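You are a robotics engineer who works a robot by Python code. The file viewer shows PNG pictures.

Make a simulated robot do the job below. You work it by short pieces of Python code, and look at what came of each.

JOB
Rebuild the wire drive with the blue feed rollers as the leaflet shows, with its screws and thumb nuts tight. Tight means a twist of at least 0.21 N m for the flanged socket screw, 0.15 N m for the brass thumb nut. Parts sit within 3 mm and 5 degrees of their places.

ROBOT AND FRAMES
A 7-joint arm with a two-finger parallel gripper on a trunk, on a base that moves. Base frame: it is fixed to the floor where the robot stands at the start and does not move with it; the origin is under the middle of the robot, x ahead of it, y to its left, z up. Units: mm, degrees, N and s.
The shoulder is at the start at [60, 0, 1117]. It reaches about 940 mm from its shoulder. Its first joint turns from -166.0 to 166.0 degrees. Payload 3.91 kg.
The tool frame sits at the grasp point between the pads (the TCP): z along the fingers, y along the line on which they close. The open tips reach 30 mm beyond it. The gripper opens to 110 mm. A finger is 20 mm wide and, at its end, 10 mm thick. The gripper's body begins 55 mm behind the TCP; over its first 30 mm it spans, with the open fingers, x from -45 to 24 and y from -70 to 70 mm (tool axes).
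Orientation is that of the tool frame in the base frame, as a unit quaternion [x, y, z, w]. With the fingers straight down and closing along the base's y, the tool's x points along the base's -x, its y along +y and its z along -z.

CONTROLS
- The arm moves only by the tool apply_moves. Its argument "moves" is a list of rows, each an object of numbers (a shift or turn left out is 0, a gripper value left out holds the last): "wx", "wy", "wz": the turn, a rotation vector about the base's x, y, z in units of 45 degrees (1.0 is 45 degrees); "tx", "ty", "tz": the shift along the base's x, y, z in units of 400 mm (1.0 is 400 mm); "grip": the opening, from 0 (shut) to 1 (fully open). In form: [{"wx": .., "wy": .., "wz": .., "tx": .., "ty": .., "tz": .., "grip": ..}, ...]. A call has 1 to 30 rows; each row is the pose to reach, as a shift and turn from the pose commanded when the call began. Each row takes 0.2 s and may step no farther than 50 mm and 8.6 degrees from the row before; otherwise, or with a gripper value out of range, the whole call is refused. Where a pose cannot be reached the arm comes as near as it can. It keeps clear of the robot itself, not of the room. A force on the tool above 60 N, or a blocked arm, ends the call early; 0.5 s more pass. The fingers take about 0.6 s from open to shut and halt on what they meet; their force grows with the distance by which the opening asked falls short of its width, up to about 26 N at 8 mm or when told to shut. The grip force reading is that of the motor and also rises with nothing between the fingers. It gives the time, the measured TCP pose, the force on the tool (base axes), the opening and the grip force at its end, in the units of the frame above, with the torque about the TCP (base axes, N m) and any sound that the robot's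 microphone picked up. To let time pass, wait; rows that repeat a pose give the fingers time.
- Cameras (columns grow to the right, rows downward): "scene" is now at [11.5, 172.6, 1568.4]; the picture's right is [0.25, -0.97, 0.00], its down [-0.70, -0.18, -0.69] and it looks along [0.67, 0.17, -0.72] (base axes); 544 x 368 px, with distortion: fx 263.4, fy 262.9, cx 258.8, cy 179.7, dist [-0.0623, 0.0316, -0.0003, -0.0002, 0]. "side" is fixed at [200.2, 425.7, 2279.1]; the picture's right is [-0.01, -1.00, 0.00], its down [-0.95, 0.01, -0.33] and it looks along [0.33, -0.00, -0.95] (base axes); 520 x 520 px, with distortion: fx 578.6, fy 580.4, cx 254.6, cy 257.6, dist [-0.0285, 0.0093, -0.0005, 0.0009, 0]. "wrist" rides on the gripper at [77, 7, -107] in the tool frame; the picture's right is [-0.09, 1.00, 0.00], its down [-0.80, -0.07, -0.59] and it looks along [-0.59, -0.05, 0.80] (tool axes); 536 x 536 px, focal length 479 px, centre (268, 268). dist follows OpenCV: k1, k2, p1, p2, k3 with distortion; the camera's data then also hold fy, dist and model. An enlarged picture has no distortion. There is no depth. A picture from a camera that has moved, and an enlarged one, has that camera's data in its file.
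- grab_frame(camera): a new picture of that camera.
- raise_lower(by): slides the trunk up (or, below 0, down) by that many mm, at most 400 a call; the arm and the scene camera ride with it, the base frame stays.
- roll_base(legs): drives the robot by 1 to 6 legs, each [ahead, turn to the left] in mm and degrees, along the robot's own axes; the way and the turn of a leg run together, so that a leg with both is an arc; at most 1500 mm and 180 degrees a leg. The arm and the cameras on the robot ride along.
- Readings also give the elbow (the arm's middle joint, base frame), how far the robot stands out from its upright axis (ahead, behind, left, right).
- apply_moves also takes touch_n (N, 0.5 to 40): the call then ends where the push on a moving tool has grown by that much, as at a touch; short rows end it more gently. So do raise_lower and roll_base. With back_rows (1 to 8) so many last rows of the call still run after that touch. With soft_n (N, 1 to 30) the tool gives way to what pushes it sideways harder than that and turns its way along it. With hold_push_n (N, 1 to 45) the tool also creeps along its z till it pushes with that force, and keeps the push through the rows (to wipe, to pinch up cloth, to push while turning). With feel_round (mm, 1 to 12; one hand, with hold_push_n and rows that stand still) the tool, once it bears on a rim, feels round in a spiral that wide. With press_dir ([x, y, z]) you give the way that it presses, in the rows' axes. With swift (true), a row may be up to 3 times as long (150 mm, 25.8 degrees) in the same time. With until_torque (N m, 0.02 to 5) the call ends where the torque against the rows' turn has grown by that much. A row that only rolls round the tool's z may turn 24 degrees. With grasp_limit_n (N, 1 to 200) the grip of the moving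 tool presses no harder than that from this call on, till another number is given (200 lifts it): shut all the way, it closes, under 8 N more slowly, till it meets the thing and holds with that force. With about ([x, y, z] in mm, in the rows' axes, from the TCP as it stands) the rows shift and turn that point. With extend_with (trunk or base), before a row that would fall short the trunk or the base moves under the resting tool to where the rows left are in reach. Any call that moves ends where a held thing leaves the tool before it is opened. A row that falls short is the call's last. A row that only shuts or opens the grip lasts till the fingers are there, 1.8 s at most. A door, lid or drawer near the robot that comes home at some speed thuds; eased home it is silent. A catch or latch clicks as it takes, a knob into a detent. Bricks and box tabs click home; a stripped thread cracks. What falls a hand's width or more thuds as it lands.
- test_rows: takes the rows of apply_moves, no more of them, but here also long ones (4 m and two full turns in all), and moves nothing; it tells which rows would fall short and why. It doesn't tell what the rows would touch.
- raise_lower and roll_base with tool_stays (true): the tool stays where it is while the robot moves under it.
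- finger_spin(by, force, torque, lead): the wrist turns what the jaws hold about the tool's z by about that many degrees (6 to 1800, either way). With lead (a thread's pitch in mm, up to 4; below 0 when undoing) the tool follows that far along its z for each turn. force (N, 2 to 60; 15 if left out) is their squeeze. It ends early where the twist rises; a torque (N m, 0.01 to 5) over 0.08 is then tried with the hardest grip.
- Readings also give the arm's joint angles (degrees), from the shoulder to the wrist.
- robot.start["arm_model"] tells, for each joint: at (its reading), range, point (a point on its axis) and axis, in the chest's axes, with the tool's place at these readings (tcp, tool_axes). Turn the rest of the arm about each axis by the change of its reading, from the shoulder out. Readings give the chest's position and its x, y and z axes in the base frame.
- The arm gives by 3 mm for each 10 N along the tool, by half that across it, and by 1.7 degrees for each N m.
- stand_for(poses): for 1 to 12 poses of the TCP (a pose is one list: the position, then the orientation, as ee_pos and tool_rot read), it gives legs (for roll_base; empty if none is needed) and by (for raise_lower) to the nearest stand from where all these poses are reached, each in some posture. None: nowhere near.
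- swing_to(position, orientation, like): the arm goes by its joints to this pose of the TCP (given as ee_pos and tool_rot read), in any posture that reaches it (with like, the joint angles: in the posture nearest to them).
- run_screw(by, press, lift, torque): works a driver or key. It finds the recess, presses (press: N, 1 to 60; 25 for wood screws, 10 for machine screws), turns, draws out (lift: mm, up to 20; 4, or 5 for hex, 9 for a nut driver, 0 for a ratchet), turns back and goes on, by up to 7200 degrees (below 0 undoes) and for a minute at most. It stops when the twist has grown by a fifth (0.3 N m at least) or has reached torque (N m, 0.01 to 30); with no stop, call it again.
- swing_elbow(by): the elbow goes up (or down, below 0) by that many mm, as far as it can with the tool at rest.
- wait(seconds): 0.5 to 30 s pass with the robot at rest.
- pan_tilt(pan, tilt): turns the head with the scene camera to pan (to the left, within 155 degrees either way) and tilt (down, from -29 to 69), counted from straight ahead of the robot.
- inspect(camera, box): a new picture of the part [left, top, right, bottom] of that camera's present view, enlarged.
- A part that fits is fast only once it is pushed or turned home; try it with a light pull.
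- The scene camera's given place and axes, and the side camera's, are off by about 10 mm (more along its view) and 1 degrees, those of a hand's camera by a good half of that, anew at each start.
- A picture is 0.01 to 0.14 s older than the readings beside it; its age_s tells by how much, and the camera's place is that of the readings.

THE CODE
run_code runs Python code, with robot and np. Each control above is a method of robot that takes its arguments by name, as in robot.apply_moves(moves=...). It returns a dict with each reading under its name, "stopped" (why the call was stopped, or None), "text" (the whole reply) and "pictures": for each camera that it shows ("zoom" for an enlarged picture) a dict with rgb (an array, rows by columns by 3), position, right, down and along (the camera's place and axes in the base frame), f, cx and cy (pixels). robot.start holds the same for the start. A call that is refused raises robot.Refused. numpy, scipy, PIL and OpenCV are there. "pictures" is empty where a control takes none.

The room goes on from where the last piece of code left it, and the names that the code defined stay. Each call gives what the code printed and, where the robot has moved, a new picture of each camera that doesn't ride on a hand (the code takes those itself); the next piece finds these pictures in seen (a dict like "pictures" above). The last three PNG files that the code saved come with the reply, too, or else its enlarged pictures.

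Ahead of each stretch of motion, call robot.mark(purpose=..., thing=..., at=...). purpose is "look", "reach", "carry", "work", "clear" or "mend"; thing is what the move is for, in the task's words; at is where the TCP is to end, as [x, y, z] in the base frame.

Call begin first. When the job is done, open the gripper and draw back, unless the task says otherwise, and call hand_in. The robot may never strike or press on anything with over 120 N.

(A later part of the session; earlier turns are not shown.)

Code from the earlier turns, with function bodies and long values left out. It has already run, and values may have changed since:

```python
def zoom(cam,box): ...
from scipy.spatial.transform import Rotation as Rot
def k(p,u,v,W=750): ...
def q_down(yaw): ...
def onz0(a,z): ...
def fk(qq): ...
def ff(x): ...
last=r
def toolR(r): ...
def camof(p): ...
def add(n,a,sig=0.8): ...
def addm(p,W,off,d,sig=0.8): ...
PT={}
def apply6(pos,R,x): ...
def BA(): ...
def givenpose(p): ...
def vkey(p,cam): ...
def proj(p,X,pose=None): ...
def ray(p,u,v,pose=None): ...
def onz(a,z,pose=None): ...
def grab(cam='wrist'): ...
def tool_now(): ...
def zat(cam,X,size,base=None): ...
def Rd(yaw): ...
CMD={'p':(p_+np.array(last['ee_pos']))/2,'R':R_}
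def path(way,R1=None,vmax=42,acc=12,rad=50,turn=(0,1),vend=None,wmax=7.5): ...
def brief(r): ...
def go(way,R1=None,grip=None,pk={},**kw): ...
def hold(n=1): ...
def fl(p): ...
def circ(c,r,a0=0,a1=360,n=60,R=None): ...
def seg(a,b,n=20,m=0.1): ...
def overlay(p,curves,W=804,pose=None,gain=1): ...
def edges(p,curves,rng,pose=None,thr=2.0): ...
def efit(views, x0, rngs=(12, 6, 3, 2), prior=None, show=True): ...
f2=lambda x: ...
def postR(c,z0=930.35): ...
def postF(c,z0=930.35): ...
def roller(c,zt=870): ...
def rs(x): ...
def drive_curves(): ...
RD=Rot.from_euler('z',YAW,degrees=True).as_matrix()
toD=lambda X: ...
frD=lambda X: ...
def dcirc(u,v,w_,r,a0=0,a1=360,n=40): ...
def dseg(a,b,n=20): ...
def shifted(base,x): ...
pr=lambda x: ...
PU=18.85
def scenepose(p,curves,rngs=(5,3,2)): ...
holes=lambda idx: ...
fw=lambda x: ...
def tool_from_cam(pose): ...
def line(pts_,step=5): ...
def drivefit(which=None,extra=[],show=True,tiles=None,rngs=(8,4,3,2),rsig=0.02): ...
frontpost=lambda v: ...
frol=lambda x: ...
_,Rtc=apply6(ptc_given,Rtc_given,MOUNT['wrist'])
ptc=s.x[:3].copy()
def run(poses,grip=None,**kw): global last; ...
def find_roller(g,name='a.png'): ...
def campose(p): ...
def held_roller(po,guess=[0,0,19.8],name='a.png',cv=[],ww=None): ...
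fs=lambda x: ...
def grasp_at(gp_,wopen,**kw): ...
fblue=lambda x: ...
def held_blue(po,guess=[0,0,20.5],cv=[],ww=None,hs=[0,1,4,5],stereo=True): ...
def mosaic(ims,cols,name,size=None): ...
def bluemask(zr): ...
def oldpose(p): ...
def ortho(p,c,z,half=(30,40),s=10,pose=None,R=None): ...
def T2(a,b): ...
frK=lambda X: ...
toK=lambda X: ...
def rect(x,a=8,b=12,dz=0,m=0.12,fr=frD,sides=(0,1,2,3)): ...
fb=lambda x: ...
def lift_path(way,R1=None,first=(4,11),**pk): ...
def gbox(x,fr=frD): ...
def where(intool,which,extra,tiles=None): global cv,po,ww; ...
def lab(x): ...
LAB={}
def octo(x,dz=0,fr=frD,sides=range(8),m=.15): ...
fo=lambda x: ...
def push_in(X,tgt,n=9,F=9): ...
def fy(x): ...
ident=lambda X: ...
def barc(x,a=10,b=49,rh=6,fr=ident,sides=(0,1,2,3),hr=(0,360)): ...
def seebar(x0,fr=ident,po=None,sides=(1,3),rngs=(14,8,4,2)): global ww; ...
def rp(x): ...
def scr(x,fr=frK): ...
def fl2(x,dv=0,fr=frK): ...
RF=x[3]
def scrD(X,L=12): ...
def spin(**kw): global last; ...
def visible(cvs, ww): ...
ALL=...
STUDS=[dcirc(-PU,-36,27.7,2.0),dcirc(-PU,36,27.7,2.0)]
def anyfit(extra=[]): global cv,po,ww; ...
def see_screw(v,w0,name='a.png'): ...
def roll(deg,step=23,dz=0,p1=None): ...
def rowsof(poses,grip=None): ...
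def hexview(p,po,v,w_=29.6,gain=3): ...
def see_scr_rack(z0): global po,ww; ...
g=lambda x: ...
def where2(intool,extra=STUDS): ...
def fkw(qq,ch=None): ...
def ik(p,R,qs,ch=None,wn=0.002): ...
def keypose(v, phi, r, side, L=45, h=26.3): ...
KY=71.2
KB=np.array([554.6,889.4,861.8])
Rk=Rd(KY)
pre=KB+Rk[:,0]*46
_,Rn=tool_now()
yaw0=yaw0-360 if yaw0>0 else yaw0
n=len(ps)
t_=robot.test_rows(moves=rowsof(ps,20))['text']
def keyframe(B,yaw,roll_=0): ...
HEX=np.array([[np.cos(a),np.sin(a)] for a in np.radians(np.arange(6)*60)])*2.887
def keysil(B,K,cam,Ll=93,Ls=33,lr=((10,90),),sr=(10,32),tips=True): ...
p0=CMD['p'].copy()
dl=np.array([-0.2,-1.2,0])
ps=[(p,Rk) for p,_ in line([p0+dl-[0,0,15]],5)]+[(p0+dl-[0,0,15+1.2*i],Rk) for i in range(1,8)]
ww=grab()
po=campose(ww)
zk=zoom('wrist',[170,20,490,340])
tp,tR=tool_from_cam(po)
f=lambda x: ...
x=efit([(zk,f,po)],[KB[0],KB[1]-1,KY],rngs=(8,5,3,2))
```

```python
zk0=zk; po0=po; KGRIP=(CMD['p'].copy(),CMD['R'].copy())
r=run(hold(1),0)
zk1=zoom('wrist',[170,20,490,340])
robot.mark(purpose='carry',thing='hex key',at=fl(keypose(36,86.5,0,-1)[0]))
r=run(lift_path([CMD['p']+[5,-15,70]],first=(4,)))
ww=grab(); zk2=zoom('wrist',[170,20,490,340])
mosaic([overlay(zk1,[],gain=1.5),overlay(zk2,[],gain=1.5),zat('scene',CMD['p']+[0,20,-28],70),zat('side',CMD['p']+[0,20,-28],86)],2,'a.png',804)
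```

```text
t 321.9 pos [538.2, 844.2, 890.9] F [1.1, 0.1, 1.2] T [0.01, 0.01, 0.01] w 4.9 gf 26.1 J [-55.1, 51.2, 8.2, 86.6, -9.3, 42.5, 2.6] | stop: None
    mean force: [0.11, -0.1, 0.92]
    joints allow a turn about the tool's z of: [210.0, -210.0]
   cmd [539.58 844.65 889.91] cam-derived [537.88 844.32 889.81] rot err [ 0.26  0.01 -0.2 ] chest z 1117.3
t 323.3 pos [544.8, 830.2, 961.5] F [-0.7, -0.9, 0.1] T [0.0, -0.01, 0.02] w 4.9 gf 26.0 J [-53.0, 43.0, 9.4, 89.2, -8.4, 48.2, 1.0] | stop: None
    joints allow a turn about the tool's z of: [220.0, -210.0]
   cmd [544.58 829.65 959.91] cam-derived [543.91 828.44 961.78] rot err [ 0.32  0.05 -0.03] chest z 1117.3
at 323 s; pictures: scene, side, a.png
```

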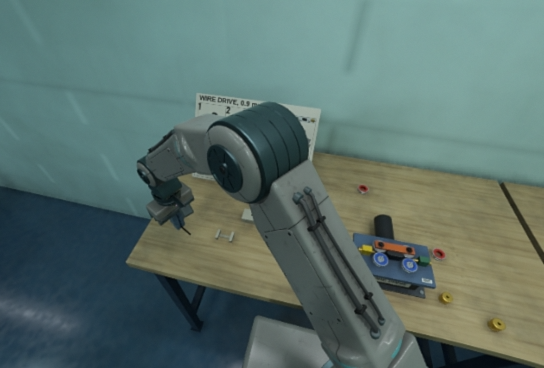

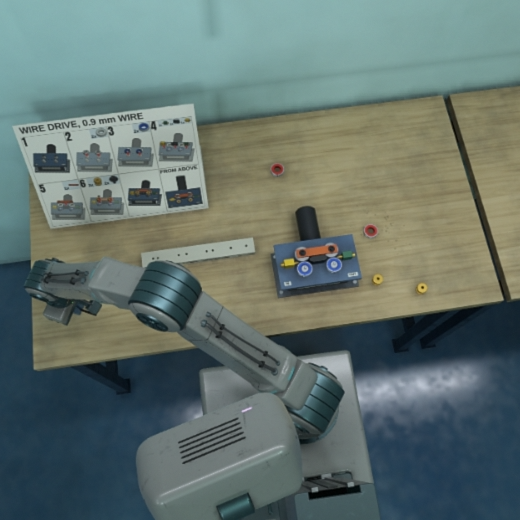

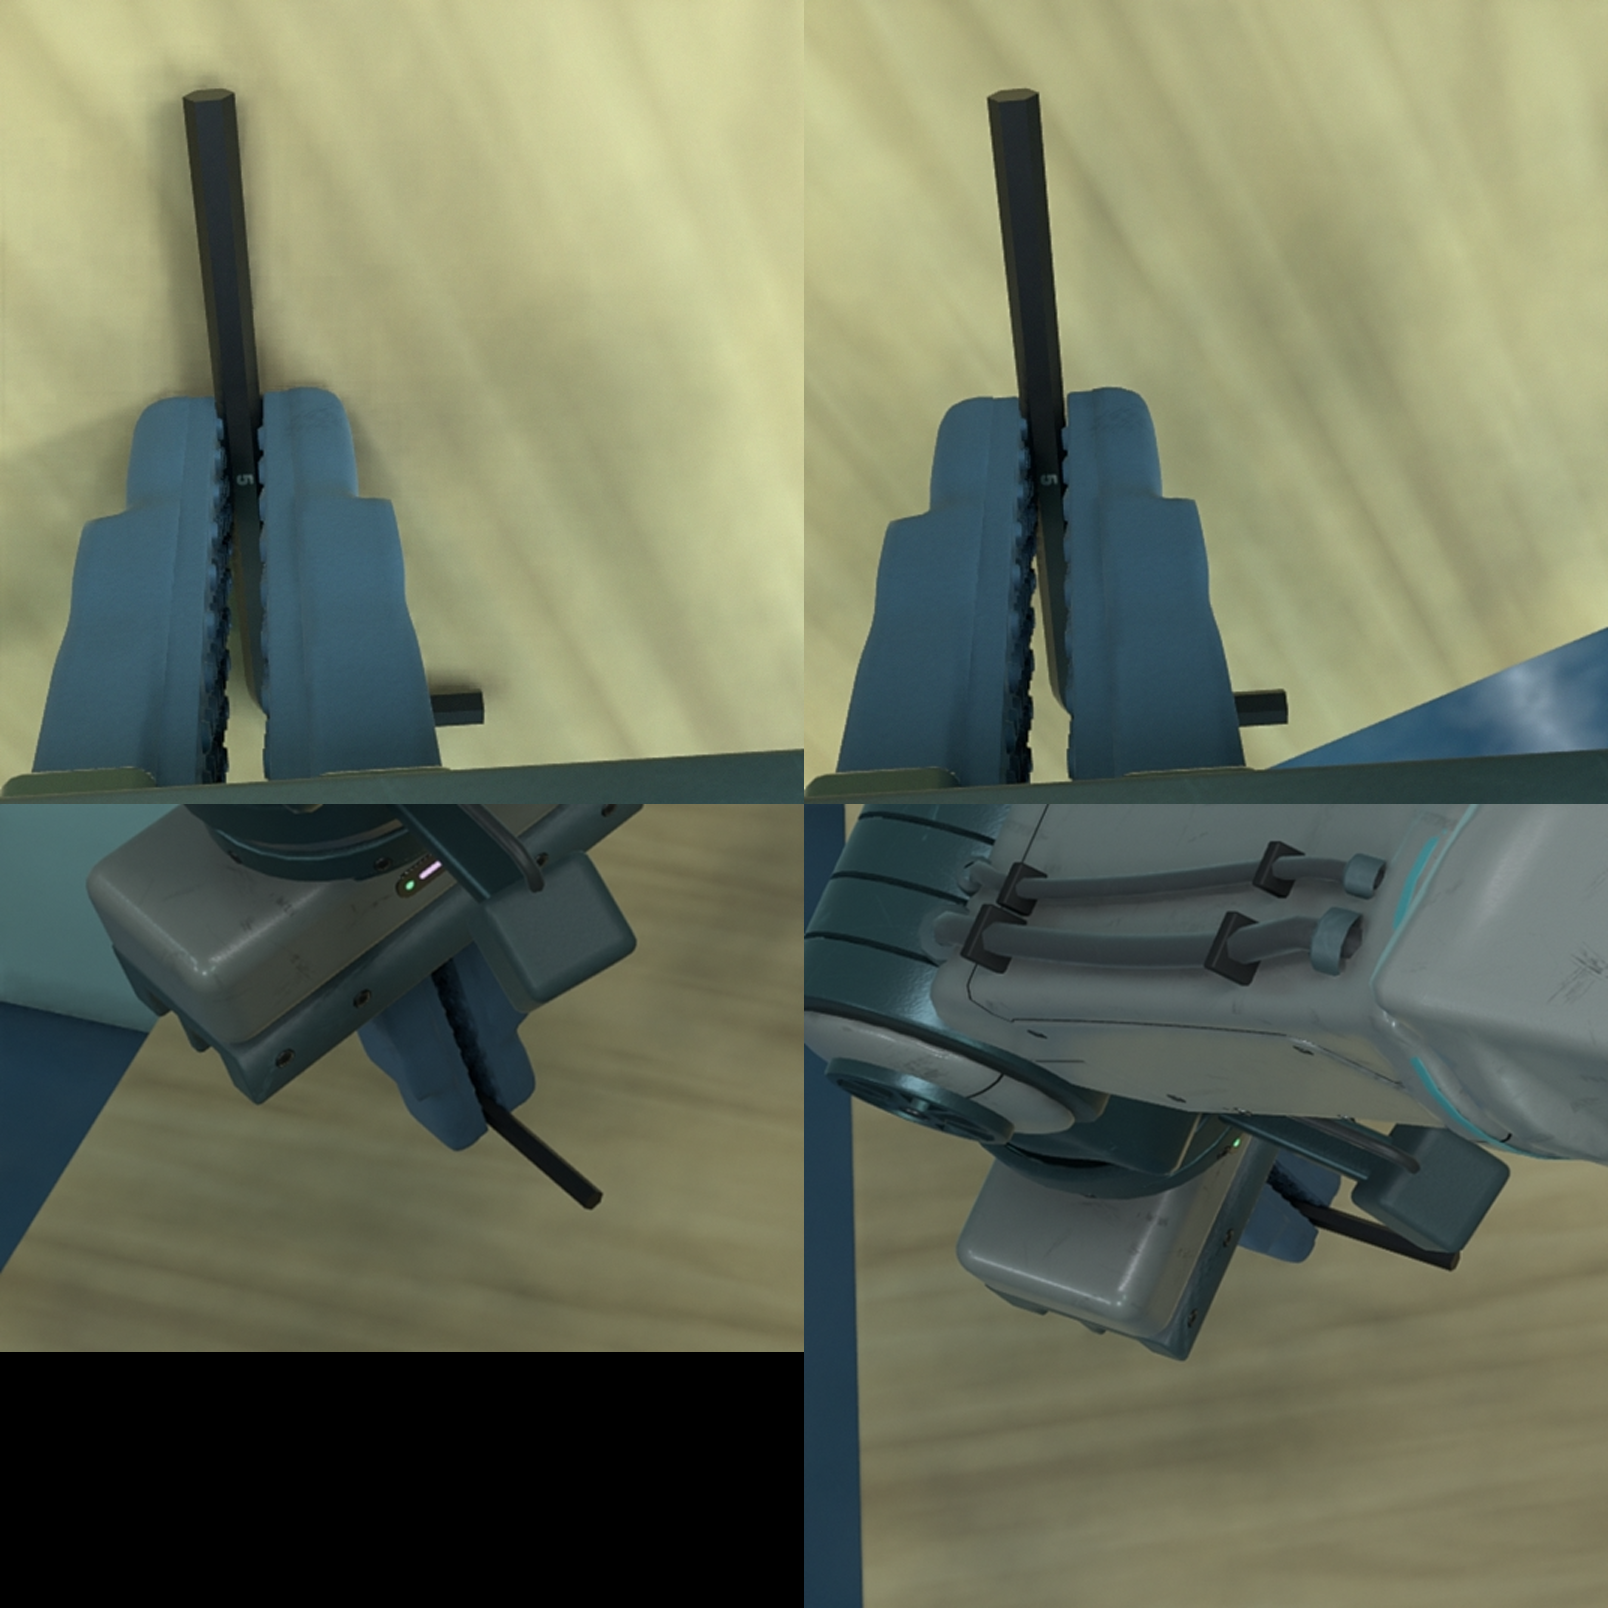

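```python
TP=(ptc,Rtc)
def keyT(x): return np.array(x[:3]),Rot.from_rotvec(np.radians(x[3:6])).as_matrix()
def keycurves(x,Ll=None,Ls=None,smax=None):
    B,K=keyT(x); Ll=Ll or KL[0]; Ls=Ls or KL[1]
    c=keysil(B,K,ptc,Ll,Ls,lr=((60,90),),sr=(28,smax or Ls-.4))
    return c[:4]+[c[4],c[5],c[6],c[7],c[8],c[9]]+([] if smax else [c[13],c[14],c[15]])
def seekey(x0,free=(0,1,2,3,4,5),name='a.png',smax=None,rngs=(14,7,3,2),sig=(.3,.3,.3,1,.5,.3)):
    Z=[zoom('wrist',[190,40,330,180]),zoom('wrist',[315,255,405,345])]
    for z in Z: z['rgb']=np.clip(z['rgb']*1.5,0,255)
    x0=np.array(x0,float)
    x=efit([(z,lambda x:keycurves(x,smax=smax),TP) for z in Z],x0,rngs=rngs,prior=lambda x:(x-x0)/np.array(sig))
    mosaic([overlay(z,keycurves(x,smax=smax),700,pose=TP) for z in Z],2,name); B,K=keyT(x); print('tip in tool',B+K[:,1]*KL[1]); return x
Z=[zoom('wrist',[190,40,330,180]),zoom('wrist',[315,255,405,345])]
for z in Z: z['rgb']=np.clip(z['rgb']*1.5,0,255)
f=lambda y:keycurves([y[0],y[1],27.6,0,0,y[2]],y[3],y[4])
y=efit([(z,f,TP) for z in Z],[-45,0,0,92,33],rngs=(25,12,6,3,2))
KL=y[3:5].copy(); KX=np.array([y[0],y[1],27.6,0,0,y[2]])
mosaic([overlay(z,f(y),pose=TP) for z in Z],2,'a.png')
def keypose2(v,phi,wtip,x=None):
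    B,K=keyT(KX if x is None else x)
    zh=RD@np.array([np.cos(np.radians(phi)),-np.sin(np.radians(phi)),0]); dn=np.array([0,0,-1.])
    R=np.c_[np.cross(dn,zh),dn,zh]@K.T
    return frD([19.05,v,wtip])-R@(B+K[:,1]*KL[1]),R
pL,RL_=keypose2(36,86.5,45); print(pL,np.degrees(Rot.from_matrix(RL_@CMD['R'].T).magnitude()))
ps=path([[575,640,1060],pL+[0,15,60],pL],RL_,rad=60,vmax=32,acc=8,turn=(0.02,.8),wmax=7)
print(len(ps),robot.test_rows(moves=rowsof(ps))['text'])
qq=np.array(last['joint angles'])
for p,R in ps:
    qq,e=ik(p,R,qq,wn=0.01); js=fkw(qq)[2]; print(np.round(p),np.round(js[5]),np.round(js[3]),np.round(qq),round(e,1))
```

```text
fit [-44.2   -0.29   0.11  91.07  32.79] n 86 inl 0.98 med 0.22
[ 622.14  306.57 1009.69] 104.49941175394734
23 every row is in reach
[546. 823. 963.] [ 546.  823. 1168.] [ 451.  553. 1374.] [-53.  42.   9.  90.  -8.  48.   1.] 0.0
[548. 810. 970.] [ 543.  816. 1175.] [ 445.  549. 1382.] [-53.  40.   8.  92.  -9.  49.   2.] 0.0
[551. 791. 980.] [ 536.  809. 1184.] [ 433.  544. 1391.] [-56.  38.   5.  94. -12.  51.   6.] 0.0
[555. 765. 994.] [ 527.  801. 1194.] [ 418.  538. 1402.] [-58.  36.   2.  96. -15.  55.  11.] 0.0
[ 559.  740. 1007.] [ 520.  792. 1202.] [ 406.  533. 1411.] [-61.  34.  -1.  99. -18.  58.  16.] 0.0
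[ 563.  714. 1021.] [ 515.  784. 1207.] [ 396.  528. 1418.] [-63.  32.  -4. 101. -21.  62.  20.] 0.0
[ 567.  688. 1034.] [ 510.  775. 1211.] [ 388.  523. 1423.] [-65.  31.  -6. 102. -24.  66.  24.] 0.0
[ 571.  662. 1046.] [ 508.  765. 1211.] [ 381.  519. 1428.] [-67.  30.  -8. 105. -27.  70.  28.] 0.0
[ 576.  634. 1055.] [ 507.  754. 1206.] [ 376.  516. 1431.] [-68.  29. -10. 107. -30.  73.  32.] 0.0
[ 580.  606. 1060.] [ 508.  740. 1197.] [ 373.  515. 1432.] [-69.  29. -13. 110. -33.  76.  36.] 0.0
[ 584.  577. 1062.] [ 511.  725. 1183.] [ 372.  517. 1430.] [-70.  29. -15. 113. -35.  78.  40.] 0.0
[ 589.  548. 1063.] [ 516.  709. 1166.] [ 373.  521. 1428.] [-70.  30. -17. 116. -38.  79.  44.] 0.0
[ 593.  519. 1064.] [ 522.  691. 1149.] [ 375.  527. 1423.] [-71.  31. -19. 119. -40.  81.  48.] 0.0
[ 597.  490. 1065.] [ 531.  672. 1131.] [ 378.  534. 1417.] [-71.  33. -22. 121. -42.  82.  52.] 0.0
[ 602.  461. 1065.] [ 541.  651. 1113.] [ 384.  543. 1409.] [-70.  35. -24. 124. -44.  83.  56.] 0.0
[ 606.  432. 1066.] [ 552.  628. 1095.] [ 391.  553. 1399.] [-69.  37. -27. 126. -45.  84.  60.] 0.0
[ 610.  403. 1067.] [ 566.  603. 1077.] [ 402.  564. 1386.] [-68.  40. -29. 128. -47.  84.  64.] 0.0
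[ 614.  374. 1068.] [ 575.  575. 1068.] [ 412.  566. 1380.] [-66.  42. -32. 130. -49.  82.  67.] 0.0
[ 619.  345. 1065.] [ 579.  546. 1065.] [ 422.  562. 1380.] [-64.  42. -33. 133. -52.  79.  69.] 0.0
[ 622.  320. 1051.] [ 582.  521. 1051.] [ 436.  567. 1368.] [-62.  44. -34. 135. -54.  74.  72.] 0.0
[ 622.  312. 1031.] [ 583.  513. 1031.] [ 448.  578. 1350.] [-61.  48. -33. 135. -54.  72.  74.] 0.0
[ 622.  308. 1017.] [ 583.  510. 1017.] [ 456.  585. 1336.] [-60.  50. -32. 135. -54.  70.  76.] 0.0
[ 622.  307. 1010.] [ 583.  508. 1010.] [ 459.  589. 1329.] [-59.  51. -32. 134. -54.  69.  77.] 0.0
at 323 s; pictures: scene, side, a.png
```

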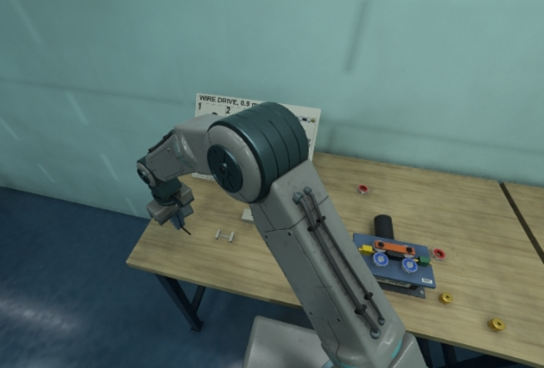

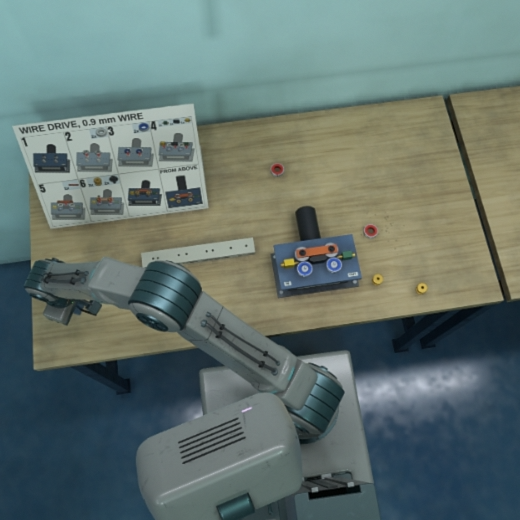

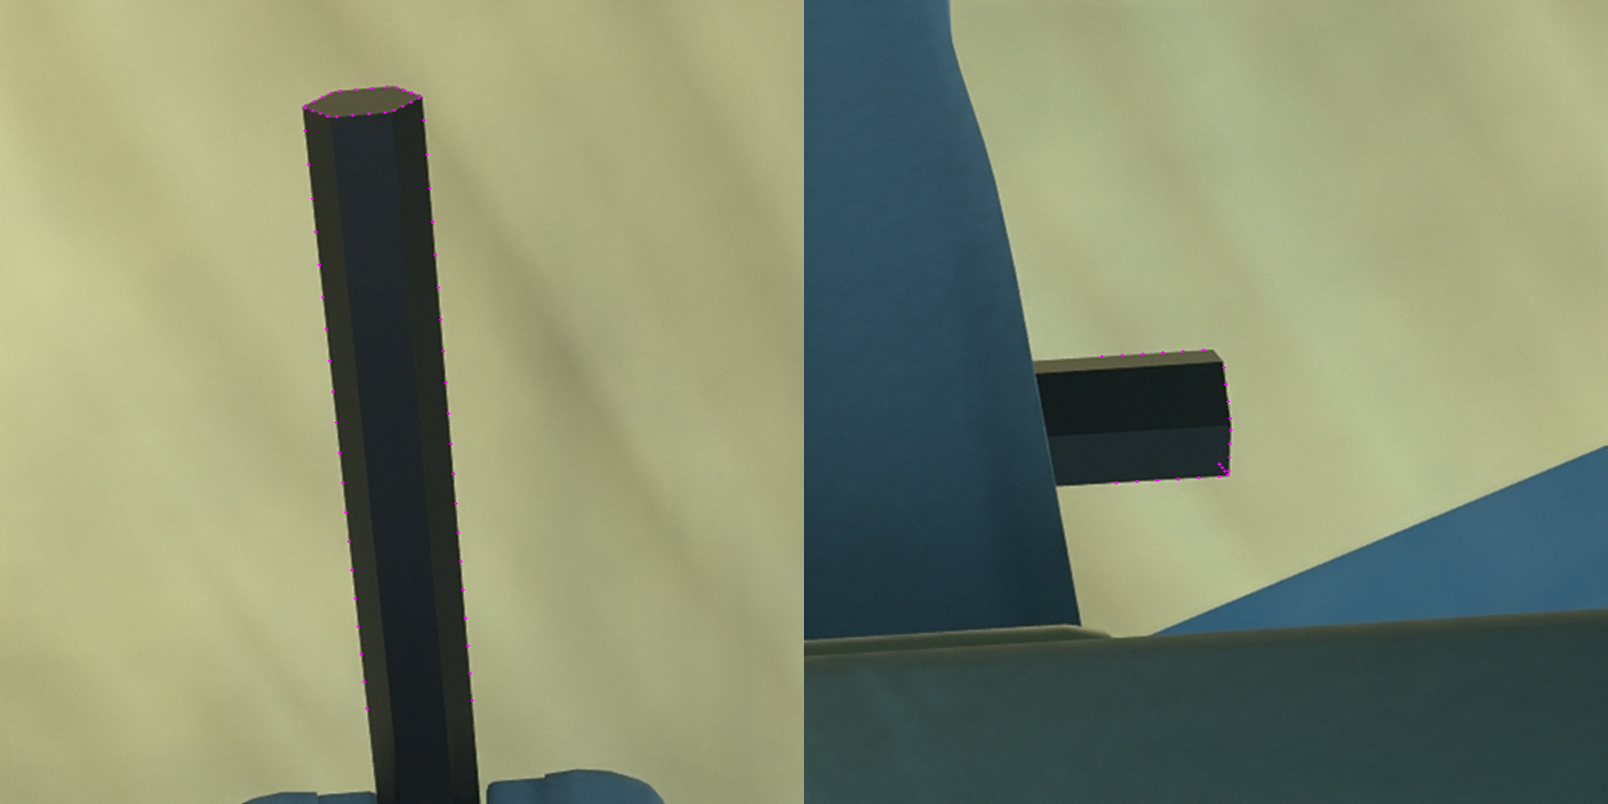

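```python
r=run(ps)
ww=grab(); KX2=seekey(KX,name='b.png')
def allparts():
    c=[dcirc(-PU,v,15.3,16.45) for v in(36,-36)]+STUDS
    for v in(36,-36): c+=[dcirc(19.05,v,29.6,4.9),dcirc(19.05,v,23.6,RF)]
    return c+rect(np.array([19.3,0,22.3,0]),10,50,m=0)
mosaic([overlay(ww,ALL+allparts(),1000)],1,'a.png')
mosaic([zat('scene',frD([19,36,40]),80),zat('side',frD([19,36,40]),86)],2,'c.png',800)
```

```text
t 328.3 pos [620.3, 307.0, 1012.4] F [0.8, -0.1, -0.7] T [-0.01, -0.05, -0.02] w 4.9 gf 26.0 J [-60.3, 51.6, -32.4, 134.6, -53.9, 68.9, 76.9] | stop: None
    joints allow a turn about the tool's z of: [180.0, -270.0]
   cmd [ 622.14  306.57 1009.69] cam-derived [ 620.62  305.25 1011.23] rot err [-0.11 -0.3   0.32] chest z 1117.5
fit [-44.17  -0.3   27.64  -0.05  -0.     0.13] n 92 inl 0.98 med 0.23
tip in tool [-44.24  32.48  27.61]
at 328 s; pictures: scene, side, b.png, a.png, c.png
```

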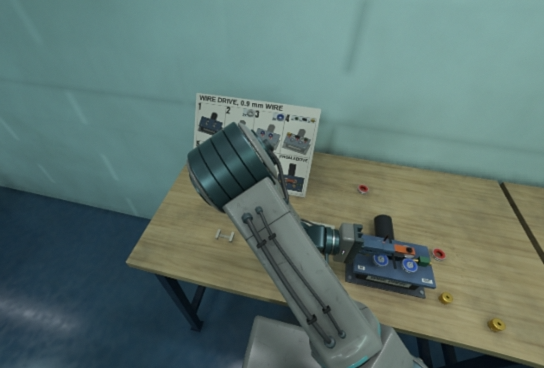

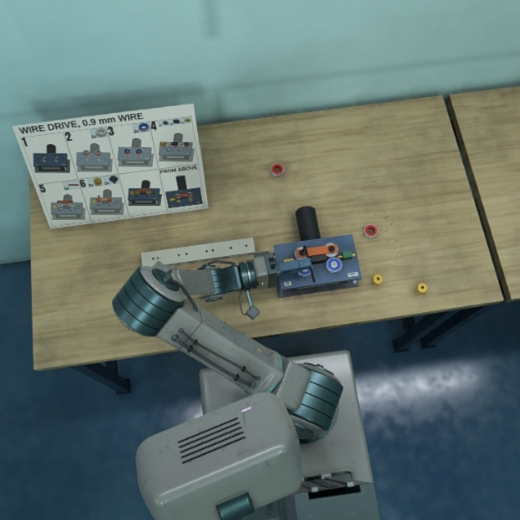

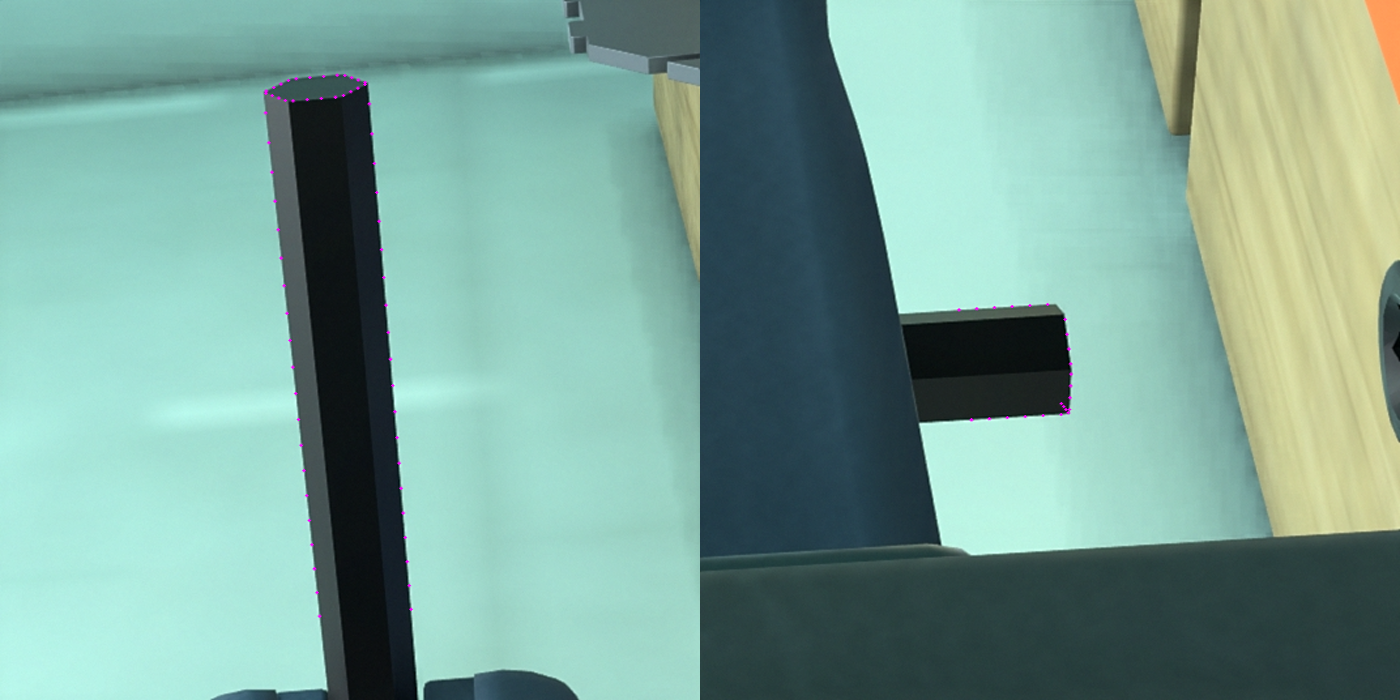

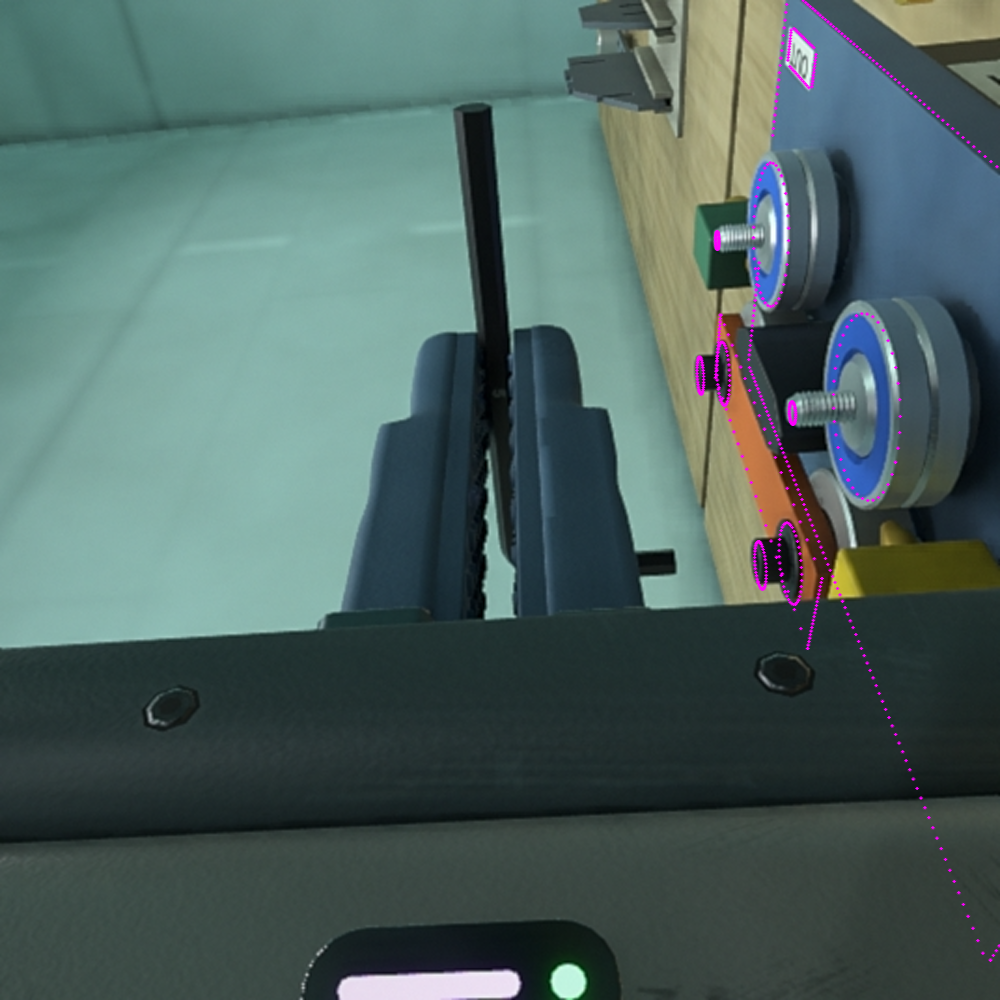

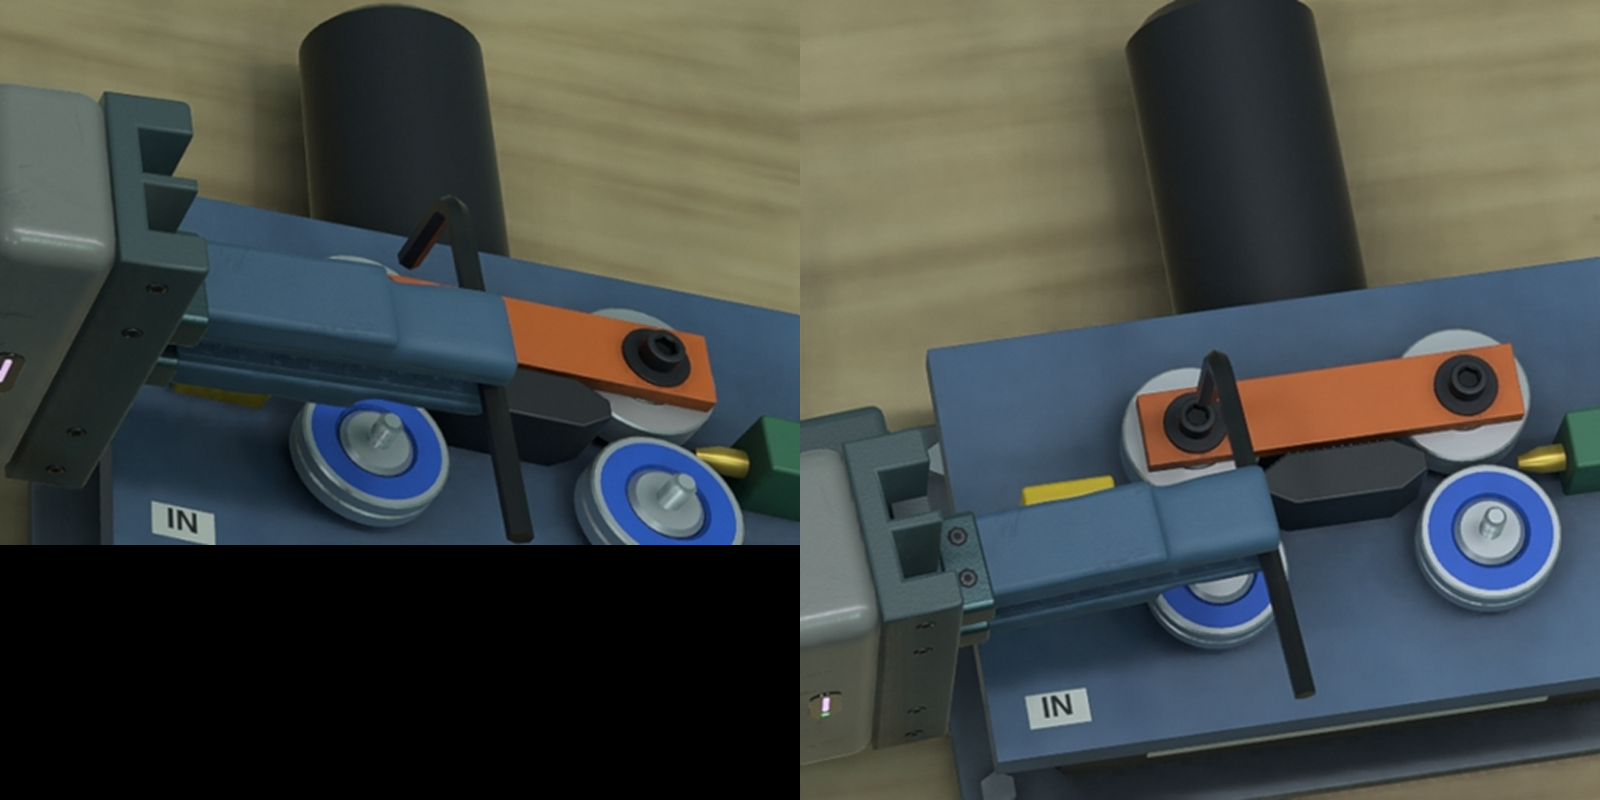

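```python
SU=19.0
def vsil(u,v,w0,w1,r,cam):
    c=toD(cam); d=np.array([u-c[0],v-c[1],0]); n=np.array([-d[1],d[0],0])/np.linalg.norm(d)
    return [dseg(np.array([u,v,w0])+s_*r*n,np.array([u,v,w1])+s_*r*n,14) for s_ in(-1,1)]
def farang(u,v,cam):
    c=toD(cam); return np.degrees(np.arctan2(v-c[1],u-c[0]))
def tipfit(v,use=('side','scene'),smax=31,wristextra=None,show=True,kx=None):
    global ww,po
    kx=KX if kx is None else kx
    ww=grab(); base=campose(ww); B,K=keyT(kx)
    a=farang(SU,v,base[0])
    near=vsil(SU,v,26.5,29,5,base[0])+[dcirc(SU,v,29.6,4.6,a-45,a+45,20)]
    far=visible(vsil(SU,-v,26.5,29,5,base[0])+(wristextra or []),ww)
    zs=zat('wrist',frD([SU,v,31]),90,ww); zw=zoom('wrist',[236,0,536,300])
    def keyW(x,cam):
        tp,tR=tool_from_cam(shifted(base,x)); return keysil(tp+tR@B,tR@K,cam,KL[0],KL[1],lr=((12,22),(68,89)),sr=(14,smax),tips=False)
    g=lambda x:shifted(base,x)
    views=[(zs,lambda x:near,g),(zw,lambda x:far,g)]
    for c in use:
        z=zat(c,frD([0,v*.4,35]),86 if c=='side' else 80)
        cam=campose(z)[0]; a2=farang(SU,-v,cam)
        sp=scenepose(z,[dcirc(SU,-v,22.6,8.5,a2+100,a2+260),dcirc(-PU,-v,27.7,2.0),dcirc(-PU,-v,15.3,16.45)],rngs=(3,2))
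        views.append((z,(lambda cam:lambda x:keyW(x,cam))(cam),sp))
    x=efit(views[2:],np.zeros(6),rngs=(4,3),prior=lambda x:list(x[3:]/.01)+list(x[:3]/1.),show=False) if use else np.zeros(6)
    x=efit(views,x,rngs=(8,5,3,2,2),prior=lambda x:list(x[3:]/.02)+list(x[:3]/2))
    po=g(x); tp,tR=tool_from_cam(po); T=toD(tp+tR@(B+K[:,1]*KL[1])); KD=RD.T@tR@K
    print('tip',T,'lever angle',np.degrees(np.arctan2(KD[1,0],KD[0,0])),'tilt',np.degrees(KD[:2,1]))
    ims=[overlay(p,f(x),700,pose=(q(x) if callable(q) else q),gain=1.6) for p,f,q in views[:2]]
    for p,f,q in views[2:]:
        im=overlay(p,f(x),1700,pose=q,gain=1.4); c=(proj(p,frD([0,v,45]),q)[0]*1700/p['rgb'].shape[1]).astype(int); c=np.clip(c,350,[im.shape[1]-350,im.shape[0]-350]); ims.append(im[c[1]-350:c[1]+350,c[0]-350:c[0]+350])
    mosaic(ims,2,'a.png'); return T,tp,tR
WXL=[dcirc(-PU,v,15.3,16.45,a0,a0+110) for v in(36,-36) for a0 in(70,)]+[dseg([-58,-60,0],[-58,30,0],30)]+LAB['OUT']
T,tp,tR=tipfit(36,wristextra=WXL)
```

```text
fit [ 0.01 -0.01] n 120 inl 0.97 med 0.29
fit [ 0.02 -0.02] n 120 inl 0.98 med 0.3
fit [-0.83  0.99  1.26  0.3  -0.01  0.  ] n 356 inl 0.82 med 0.27
tip [17.01 36.3  47.51] lever angle -176.17564388278615 tilt [0.33 0.15]
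at 328 s; pictures: a.png
```

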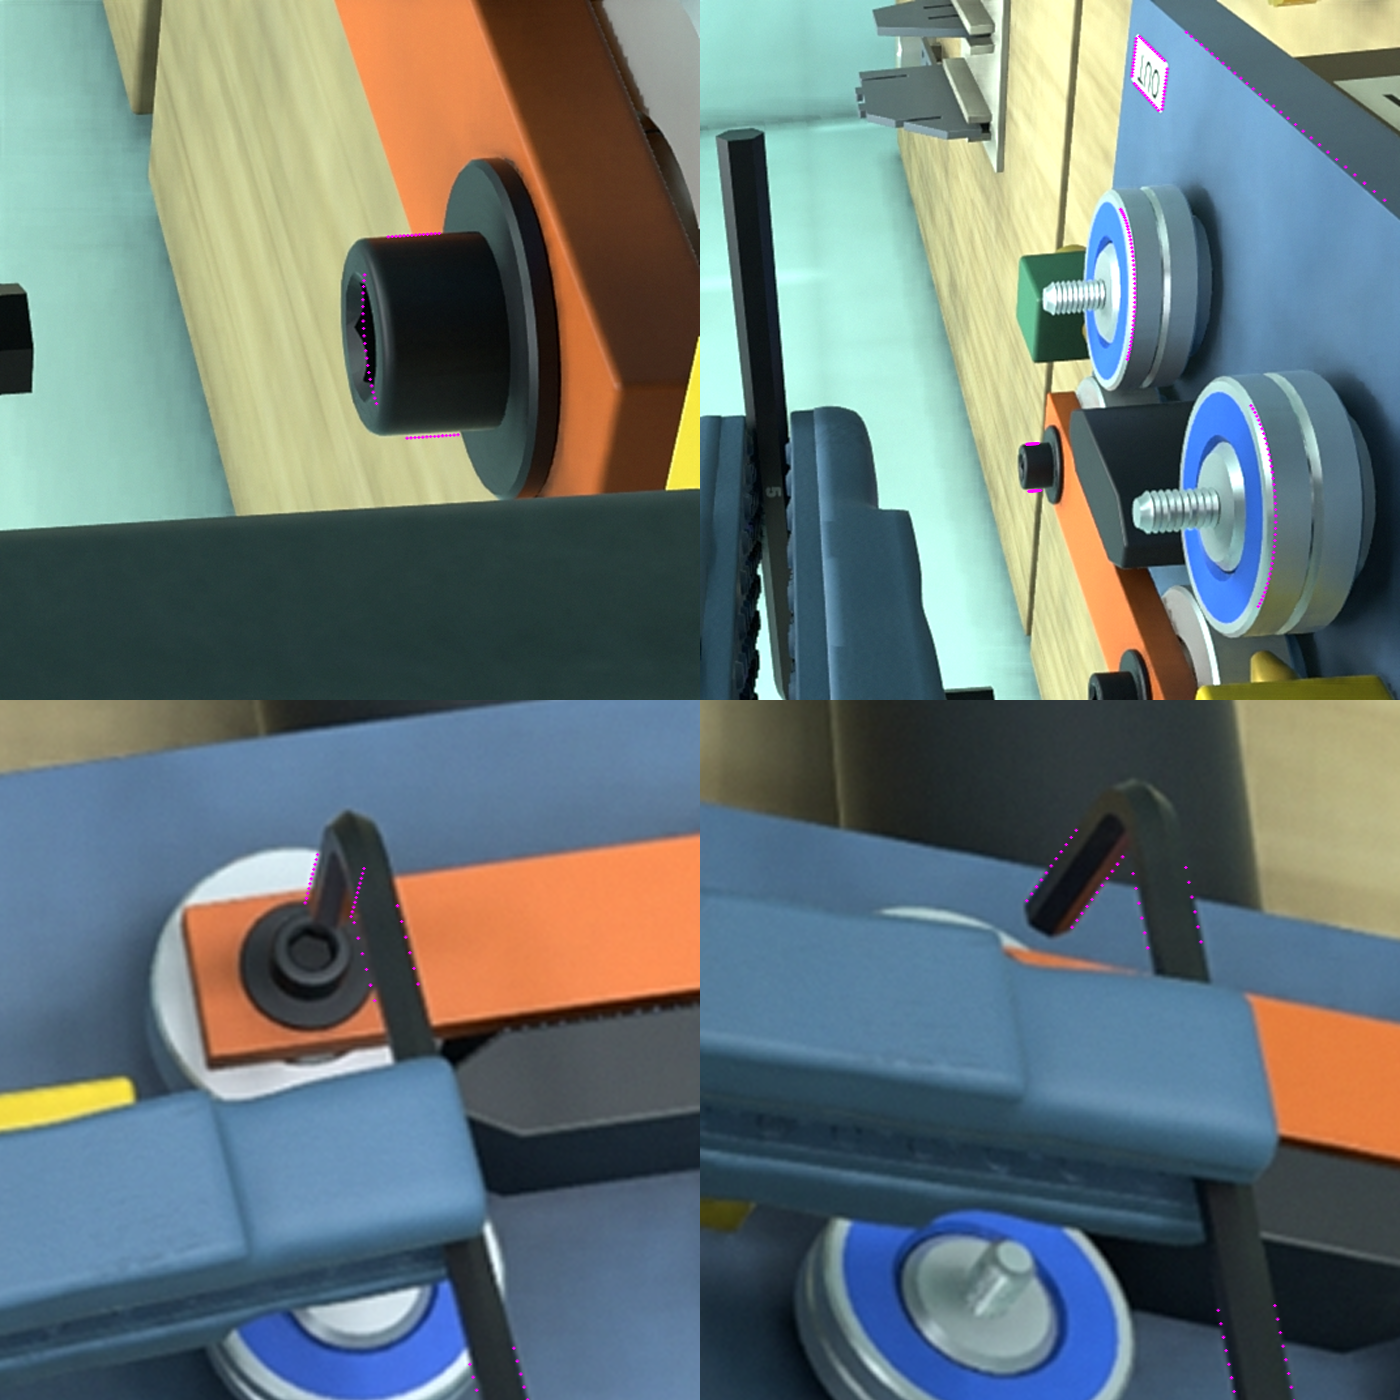

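```python
import inspect as _i
def tipfit(v,use=('side','scene'),smax=31,wristextra=None,show=True,kx=None,WT=30.2):
    global ww,po
    kx=KX if kx is None else kx
    ww=grab(); base=campose(ww); B,K=keyT(kx)
    a=farang(SU,v,base[0])
    near=vsil(SU,v,26.8,29.3,4.87,base[0])
    far=visible(vsil(SU,-v,26.8,29.3,4.87,base[0])+(wristextra or []),ww)
    zs=zat('wrist',frD([SU,v,31]),90,ww); zw=zoom('wrist',[236,0,536,300])
    def keyW(x,cam):
        tp,tR=tool_from_cam(shifted(base,x)); return keysil(tp+tR@B,tR@K,cam,KL[0],KL[1],lr=((12,22),(68,89)),sr=(14,smax),tips=False)
    g=lambda x:shifted(base,x)
    views=[(zs,lambda x:near,g),(zw,lambda x:far,g)]
    for c in use:
        z=zat(c,frD([0,v*.4,35]),86 if c=='side' else 80)
        cam=campose(z)[0]; a2=farang(SU,-v,cam)
        sp=scenepose(z,[dcirc(SU,-v,22.6,8.5,a2+100,a2+260),dcirc(-PU,-v,27.7,2.0),dcirc(-PU,-v,15.3,16.45)],rngs=(3,2))
        views.append((z,(lambda cam:lambda x:keyW(x,cam))(cam),sp))
    x=efit(views[1:],np.zeros(6),rngs=(6,4,3),prior=lambda x:list(x[3:]/.01)+list(x[:3]/1.),show=False)
    x=efit(views,x,rngs=(8,5,3,2,2),prior=lambda x:list(x[3:]/.02)+list(x[:3]/2))
    po=g(x); tp,tR=tool_from_cam(po); T=toD(tp+tR@(B+K[:,1]*KL[1])); KD=RD.T@tR@K
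    # the head's own sideways place in the wrist picture
    n=np.array([-np.sin(np.radians(a)),np.cos(np.radians(a))])
    y=efit([(zs,lambda y:vsil(SU+n[0]*y[0],v+n[1]*y[0],26.8,29.3,y[1],po[0]),po)],[0,4.87],rngs=(10,4,2),show=False)
    err=np.array([SU,v])+n*y[0]-T[:2]
    print('tip',T,'head shift,r',y,'ERR',err,'lever angle',np.degrees(np.arctan2(KD[1,0],KD[0,0])),'tilt',np.degrees(KD[:2,1]))
    ims=[overlay(p,f(x)+[dcirc(SU,v,WT,4.5)],700,pose=(q(x) if callable(q) else q),gain=1.6) for p,f,q in views[:2]]
    for p,f,q in views[2:]:
        im=overlay(p,f(x),1700,pose=q,gain=1.4); c=(proj(p,frD([0,v,45]),q)[0]*1700/p['rgb'].shape[1]).astype(int); c=np.clip(c,350,[im.shape[1]-350,im.shape[0]-350]); ims.append(im[c[1]-350:c[1]+350,c[0]-350:c[0]+350])
    mosaic(ims,2,'a.png'); return T,err,tp,tR
d=RD@np.array([1.4,-0.3,0]); p0=CMD['p'].copy()
r=run(line([p0+d-[0,0,5],p0+d-[0,0,13.5]],4),touch_n=3)
T,err,tp,tR=tipfit(36,wristextra=WXL)
```

```text
t 329.8 pos [623.0, 307.7, 996.9] F [-0.5, -0.3, -0.4] T [0.04, -0.01, -0.03] w 4.9 gf 25.8 J [-59.5, 54.2, -31.5, 133.3, -53.3, 68.0, 77.8] | stop: None
    joints allow a turn about the tool's z of: [180.0, -270.0]
   cmd [623.57 306.45 996.19] cam-derived [623.18 306.4  995.87] rot err [-0.04 -0.34  0.3 ] chest z 1117.5
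fit [ 0.01 -0.01] n 120 inl 0.96 med 0.31
fit [ 0.03 -0.01] n 120 inl 1.0 med 0.29
fit [-0.6   0.4   1.44  0.23  0.   -0.01] n 337 inl 0.88 med 0.27
tip [19.83 36.45 32.46] head shift,r [-0.01  4.87] ERR [-0.83 -0.46] lever angle -176.20839007943627 tilt [0.36 0.15]
at 330 s; pictures: scene, side, a.png
```

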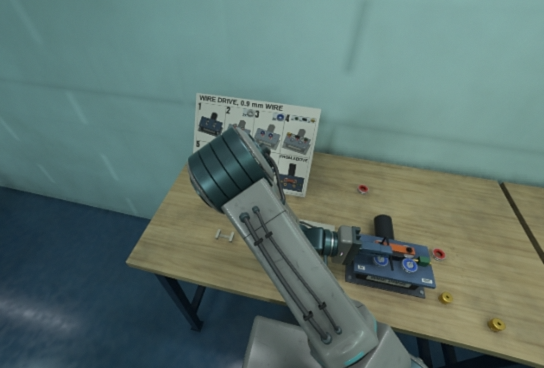

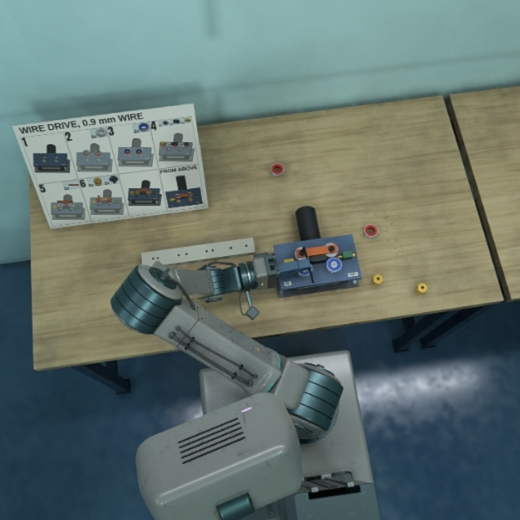

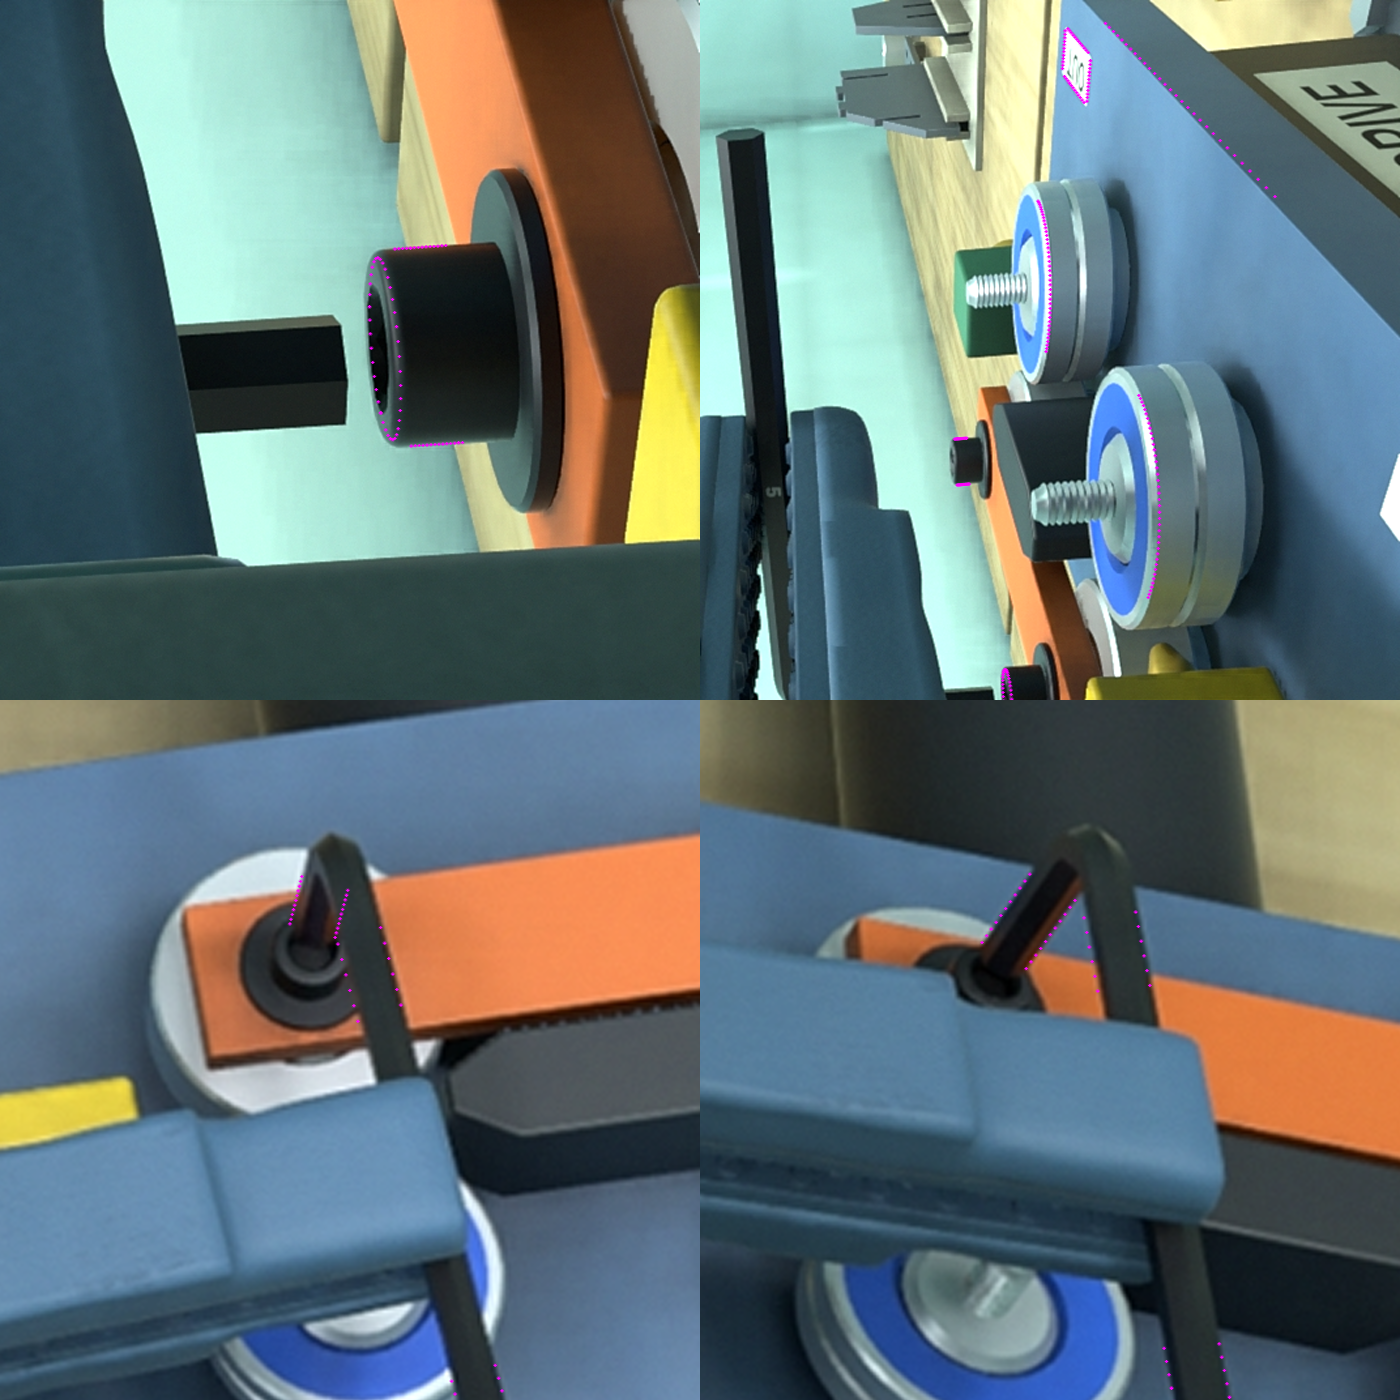

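```python
def nudge(du,dv,dw,n=2,**kw):
    p1=CMD['p']+RD@np.array([du,dv,dw]); return run([(CMD['p']+(p1-CMD['p'])*(i+1)/n,CMD['R']) for i in range(n)],**kw)
r=nudge(err[0]*.6,err[1]*.6,-1.0)
T,err,tp,tR=tipfit(36,wristextra=WXL,smax=29)
```

```text
t 330.6 pos [622.7, 307.4, 994.8] F [-0.1, 0.6, -0.2] T [0.03, -0.03, -0.03] w 4.9 gf 26.4 J [-59.4, 54.5, -31.4, 133.3, -53.3, 67.8, 78.0] | stop: None
    joints allow a turn about the tool's z of: [180.0, -270.0]
   cmd [623.11 306.12 995.19] cam-derived [623.57 305.6  994.55] rot err [-0.09 -0.33  0.29] chest z 1117.5
fit [ 0.01 -0.01] n 120 inl 0.96 med 0.3
fit [ 0.01 -0.01] n 120 inl 0.96 med 0.26
fit [-1.14  0.47  1.13  0.24  0.   -0.01] n 334 inl 0.9 med 0.26
tip [19.57 35.71 30.81] head shift,r [-0.01  4.87] ERR [-0.58  0.28] lever angle -176.21557356147102 tilt [0.34 0.1 ]
at 331 s; pictures: scene, side, a.png
```

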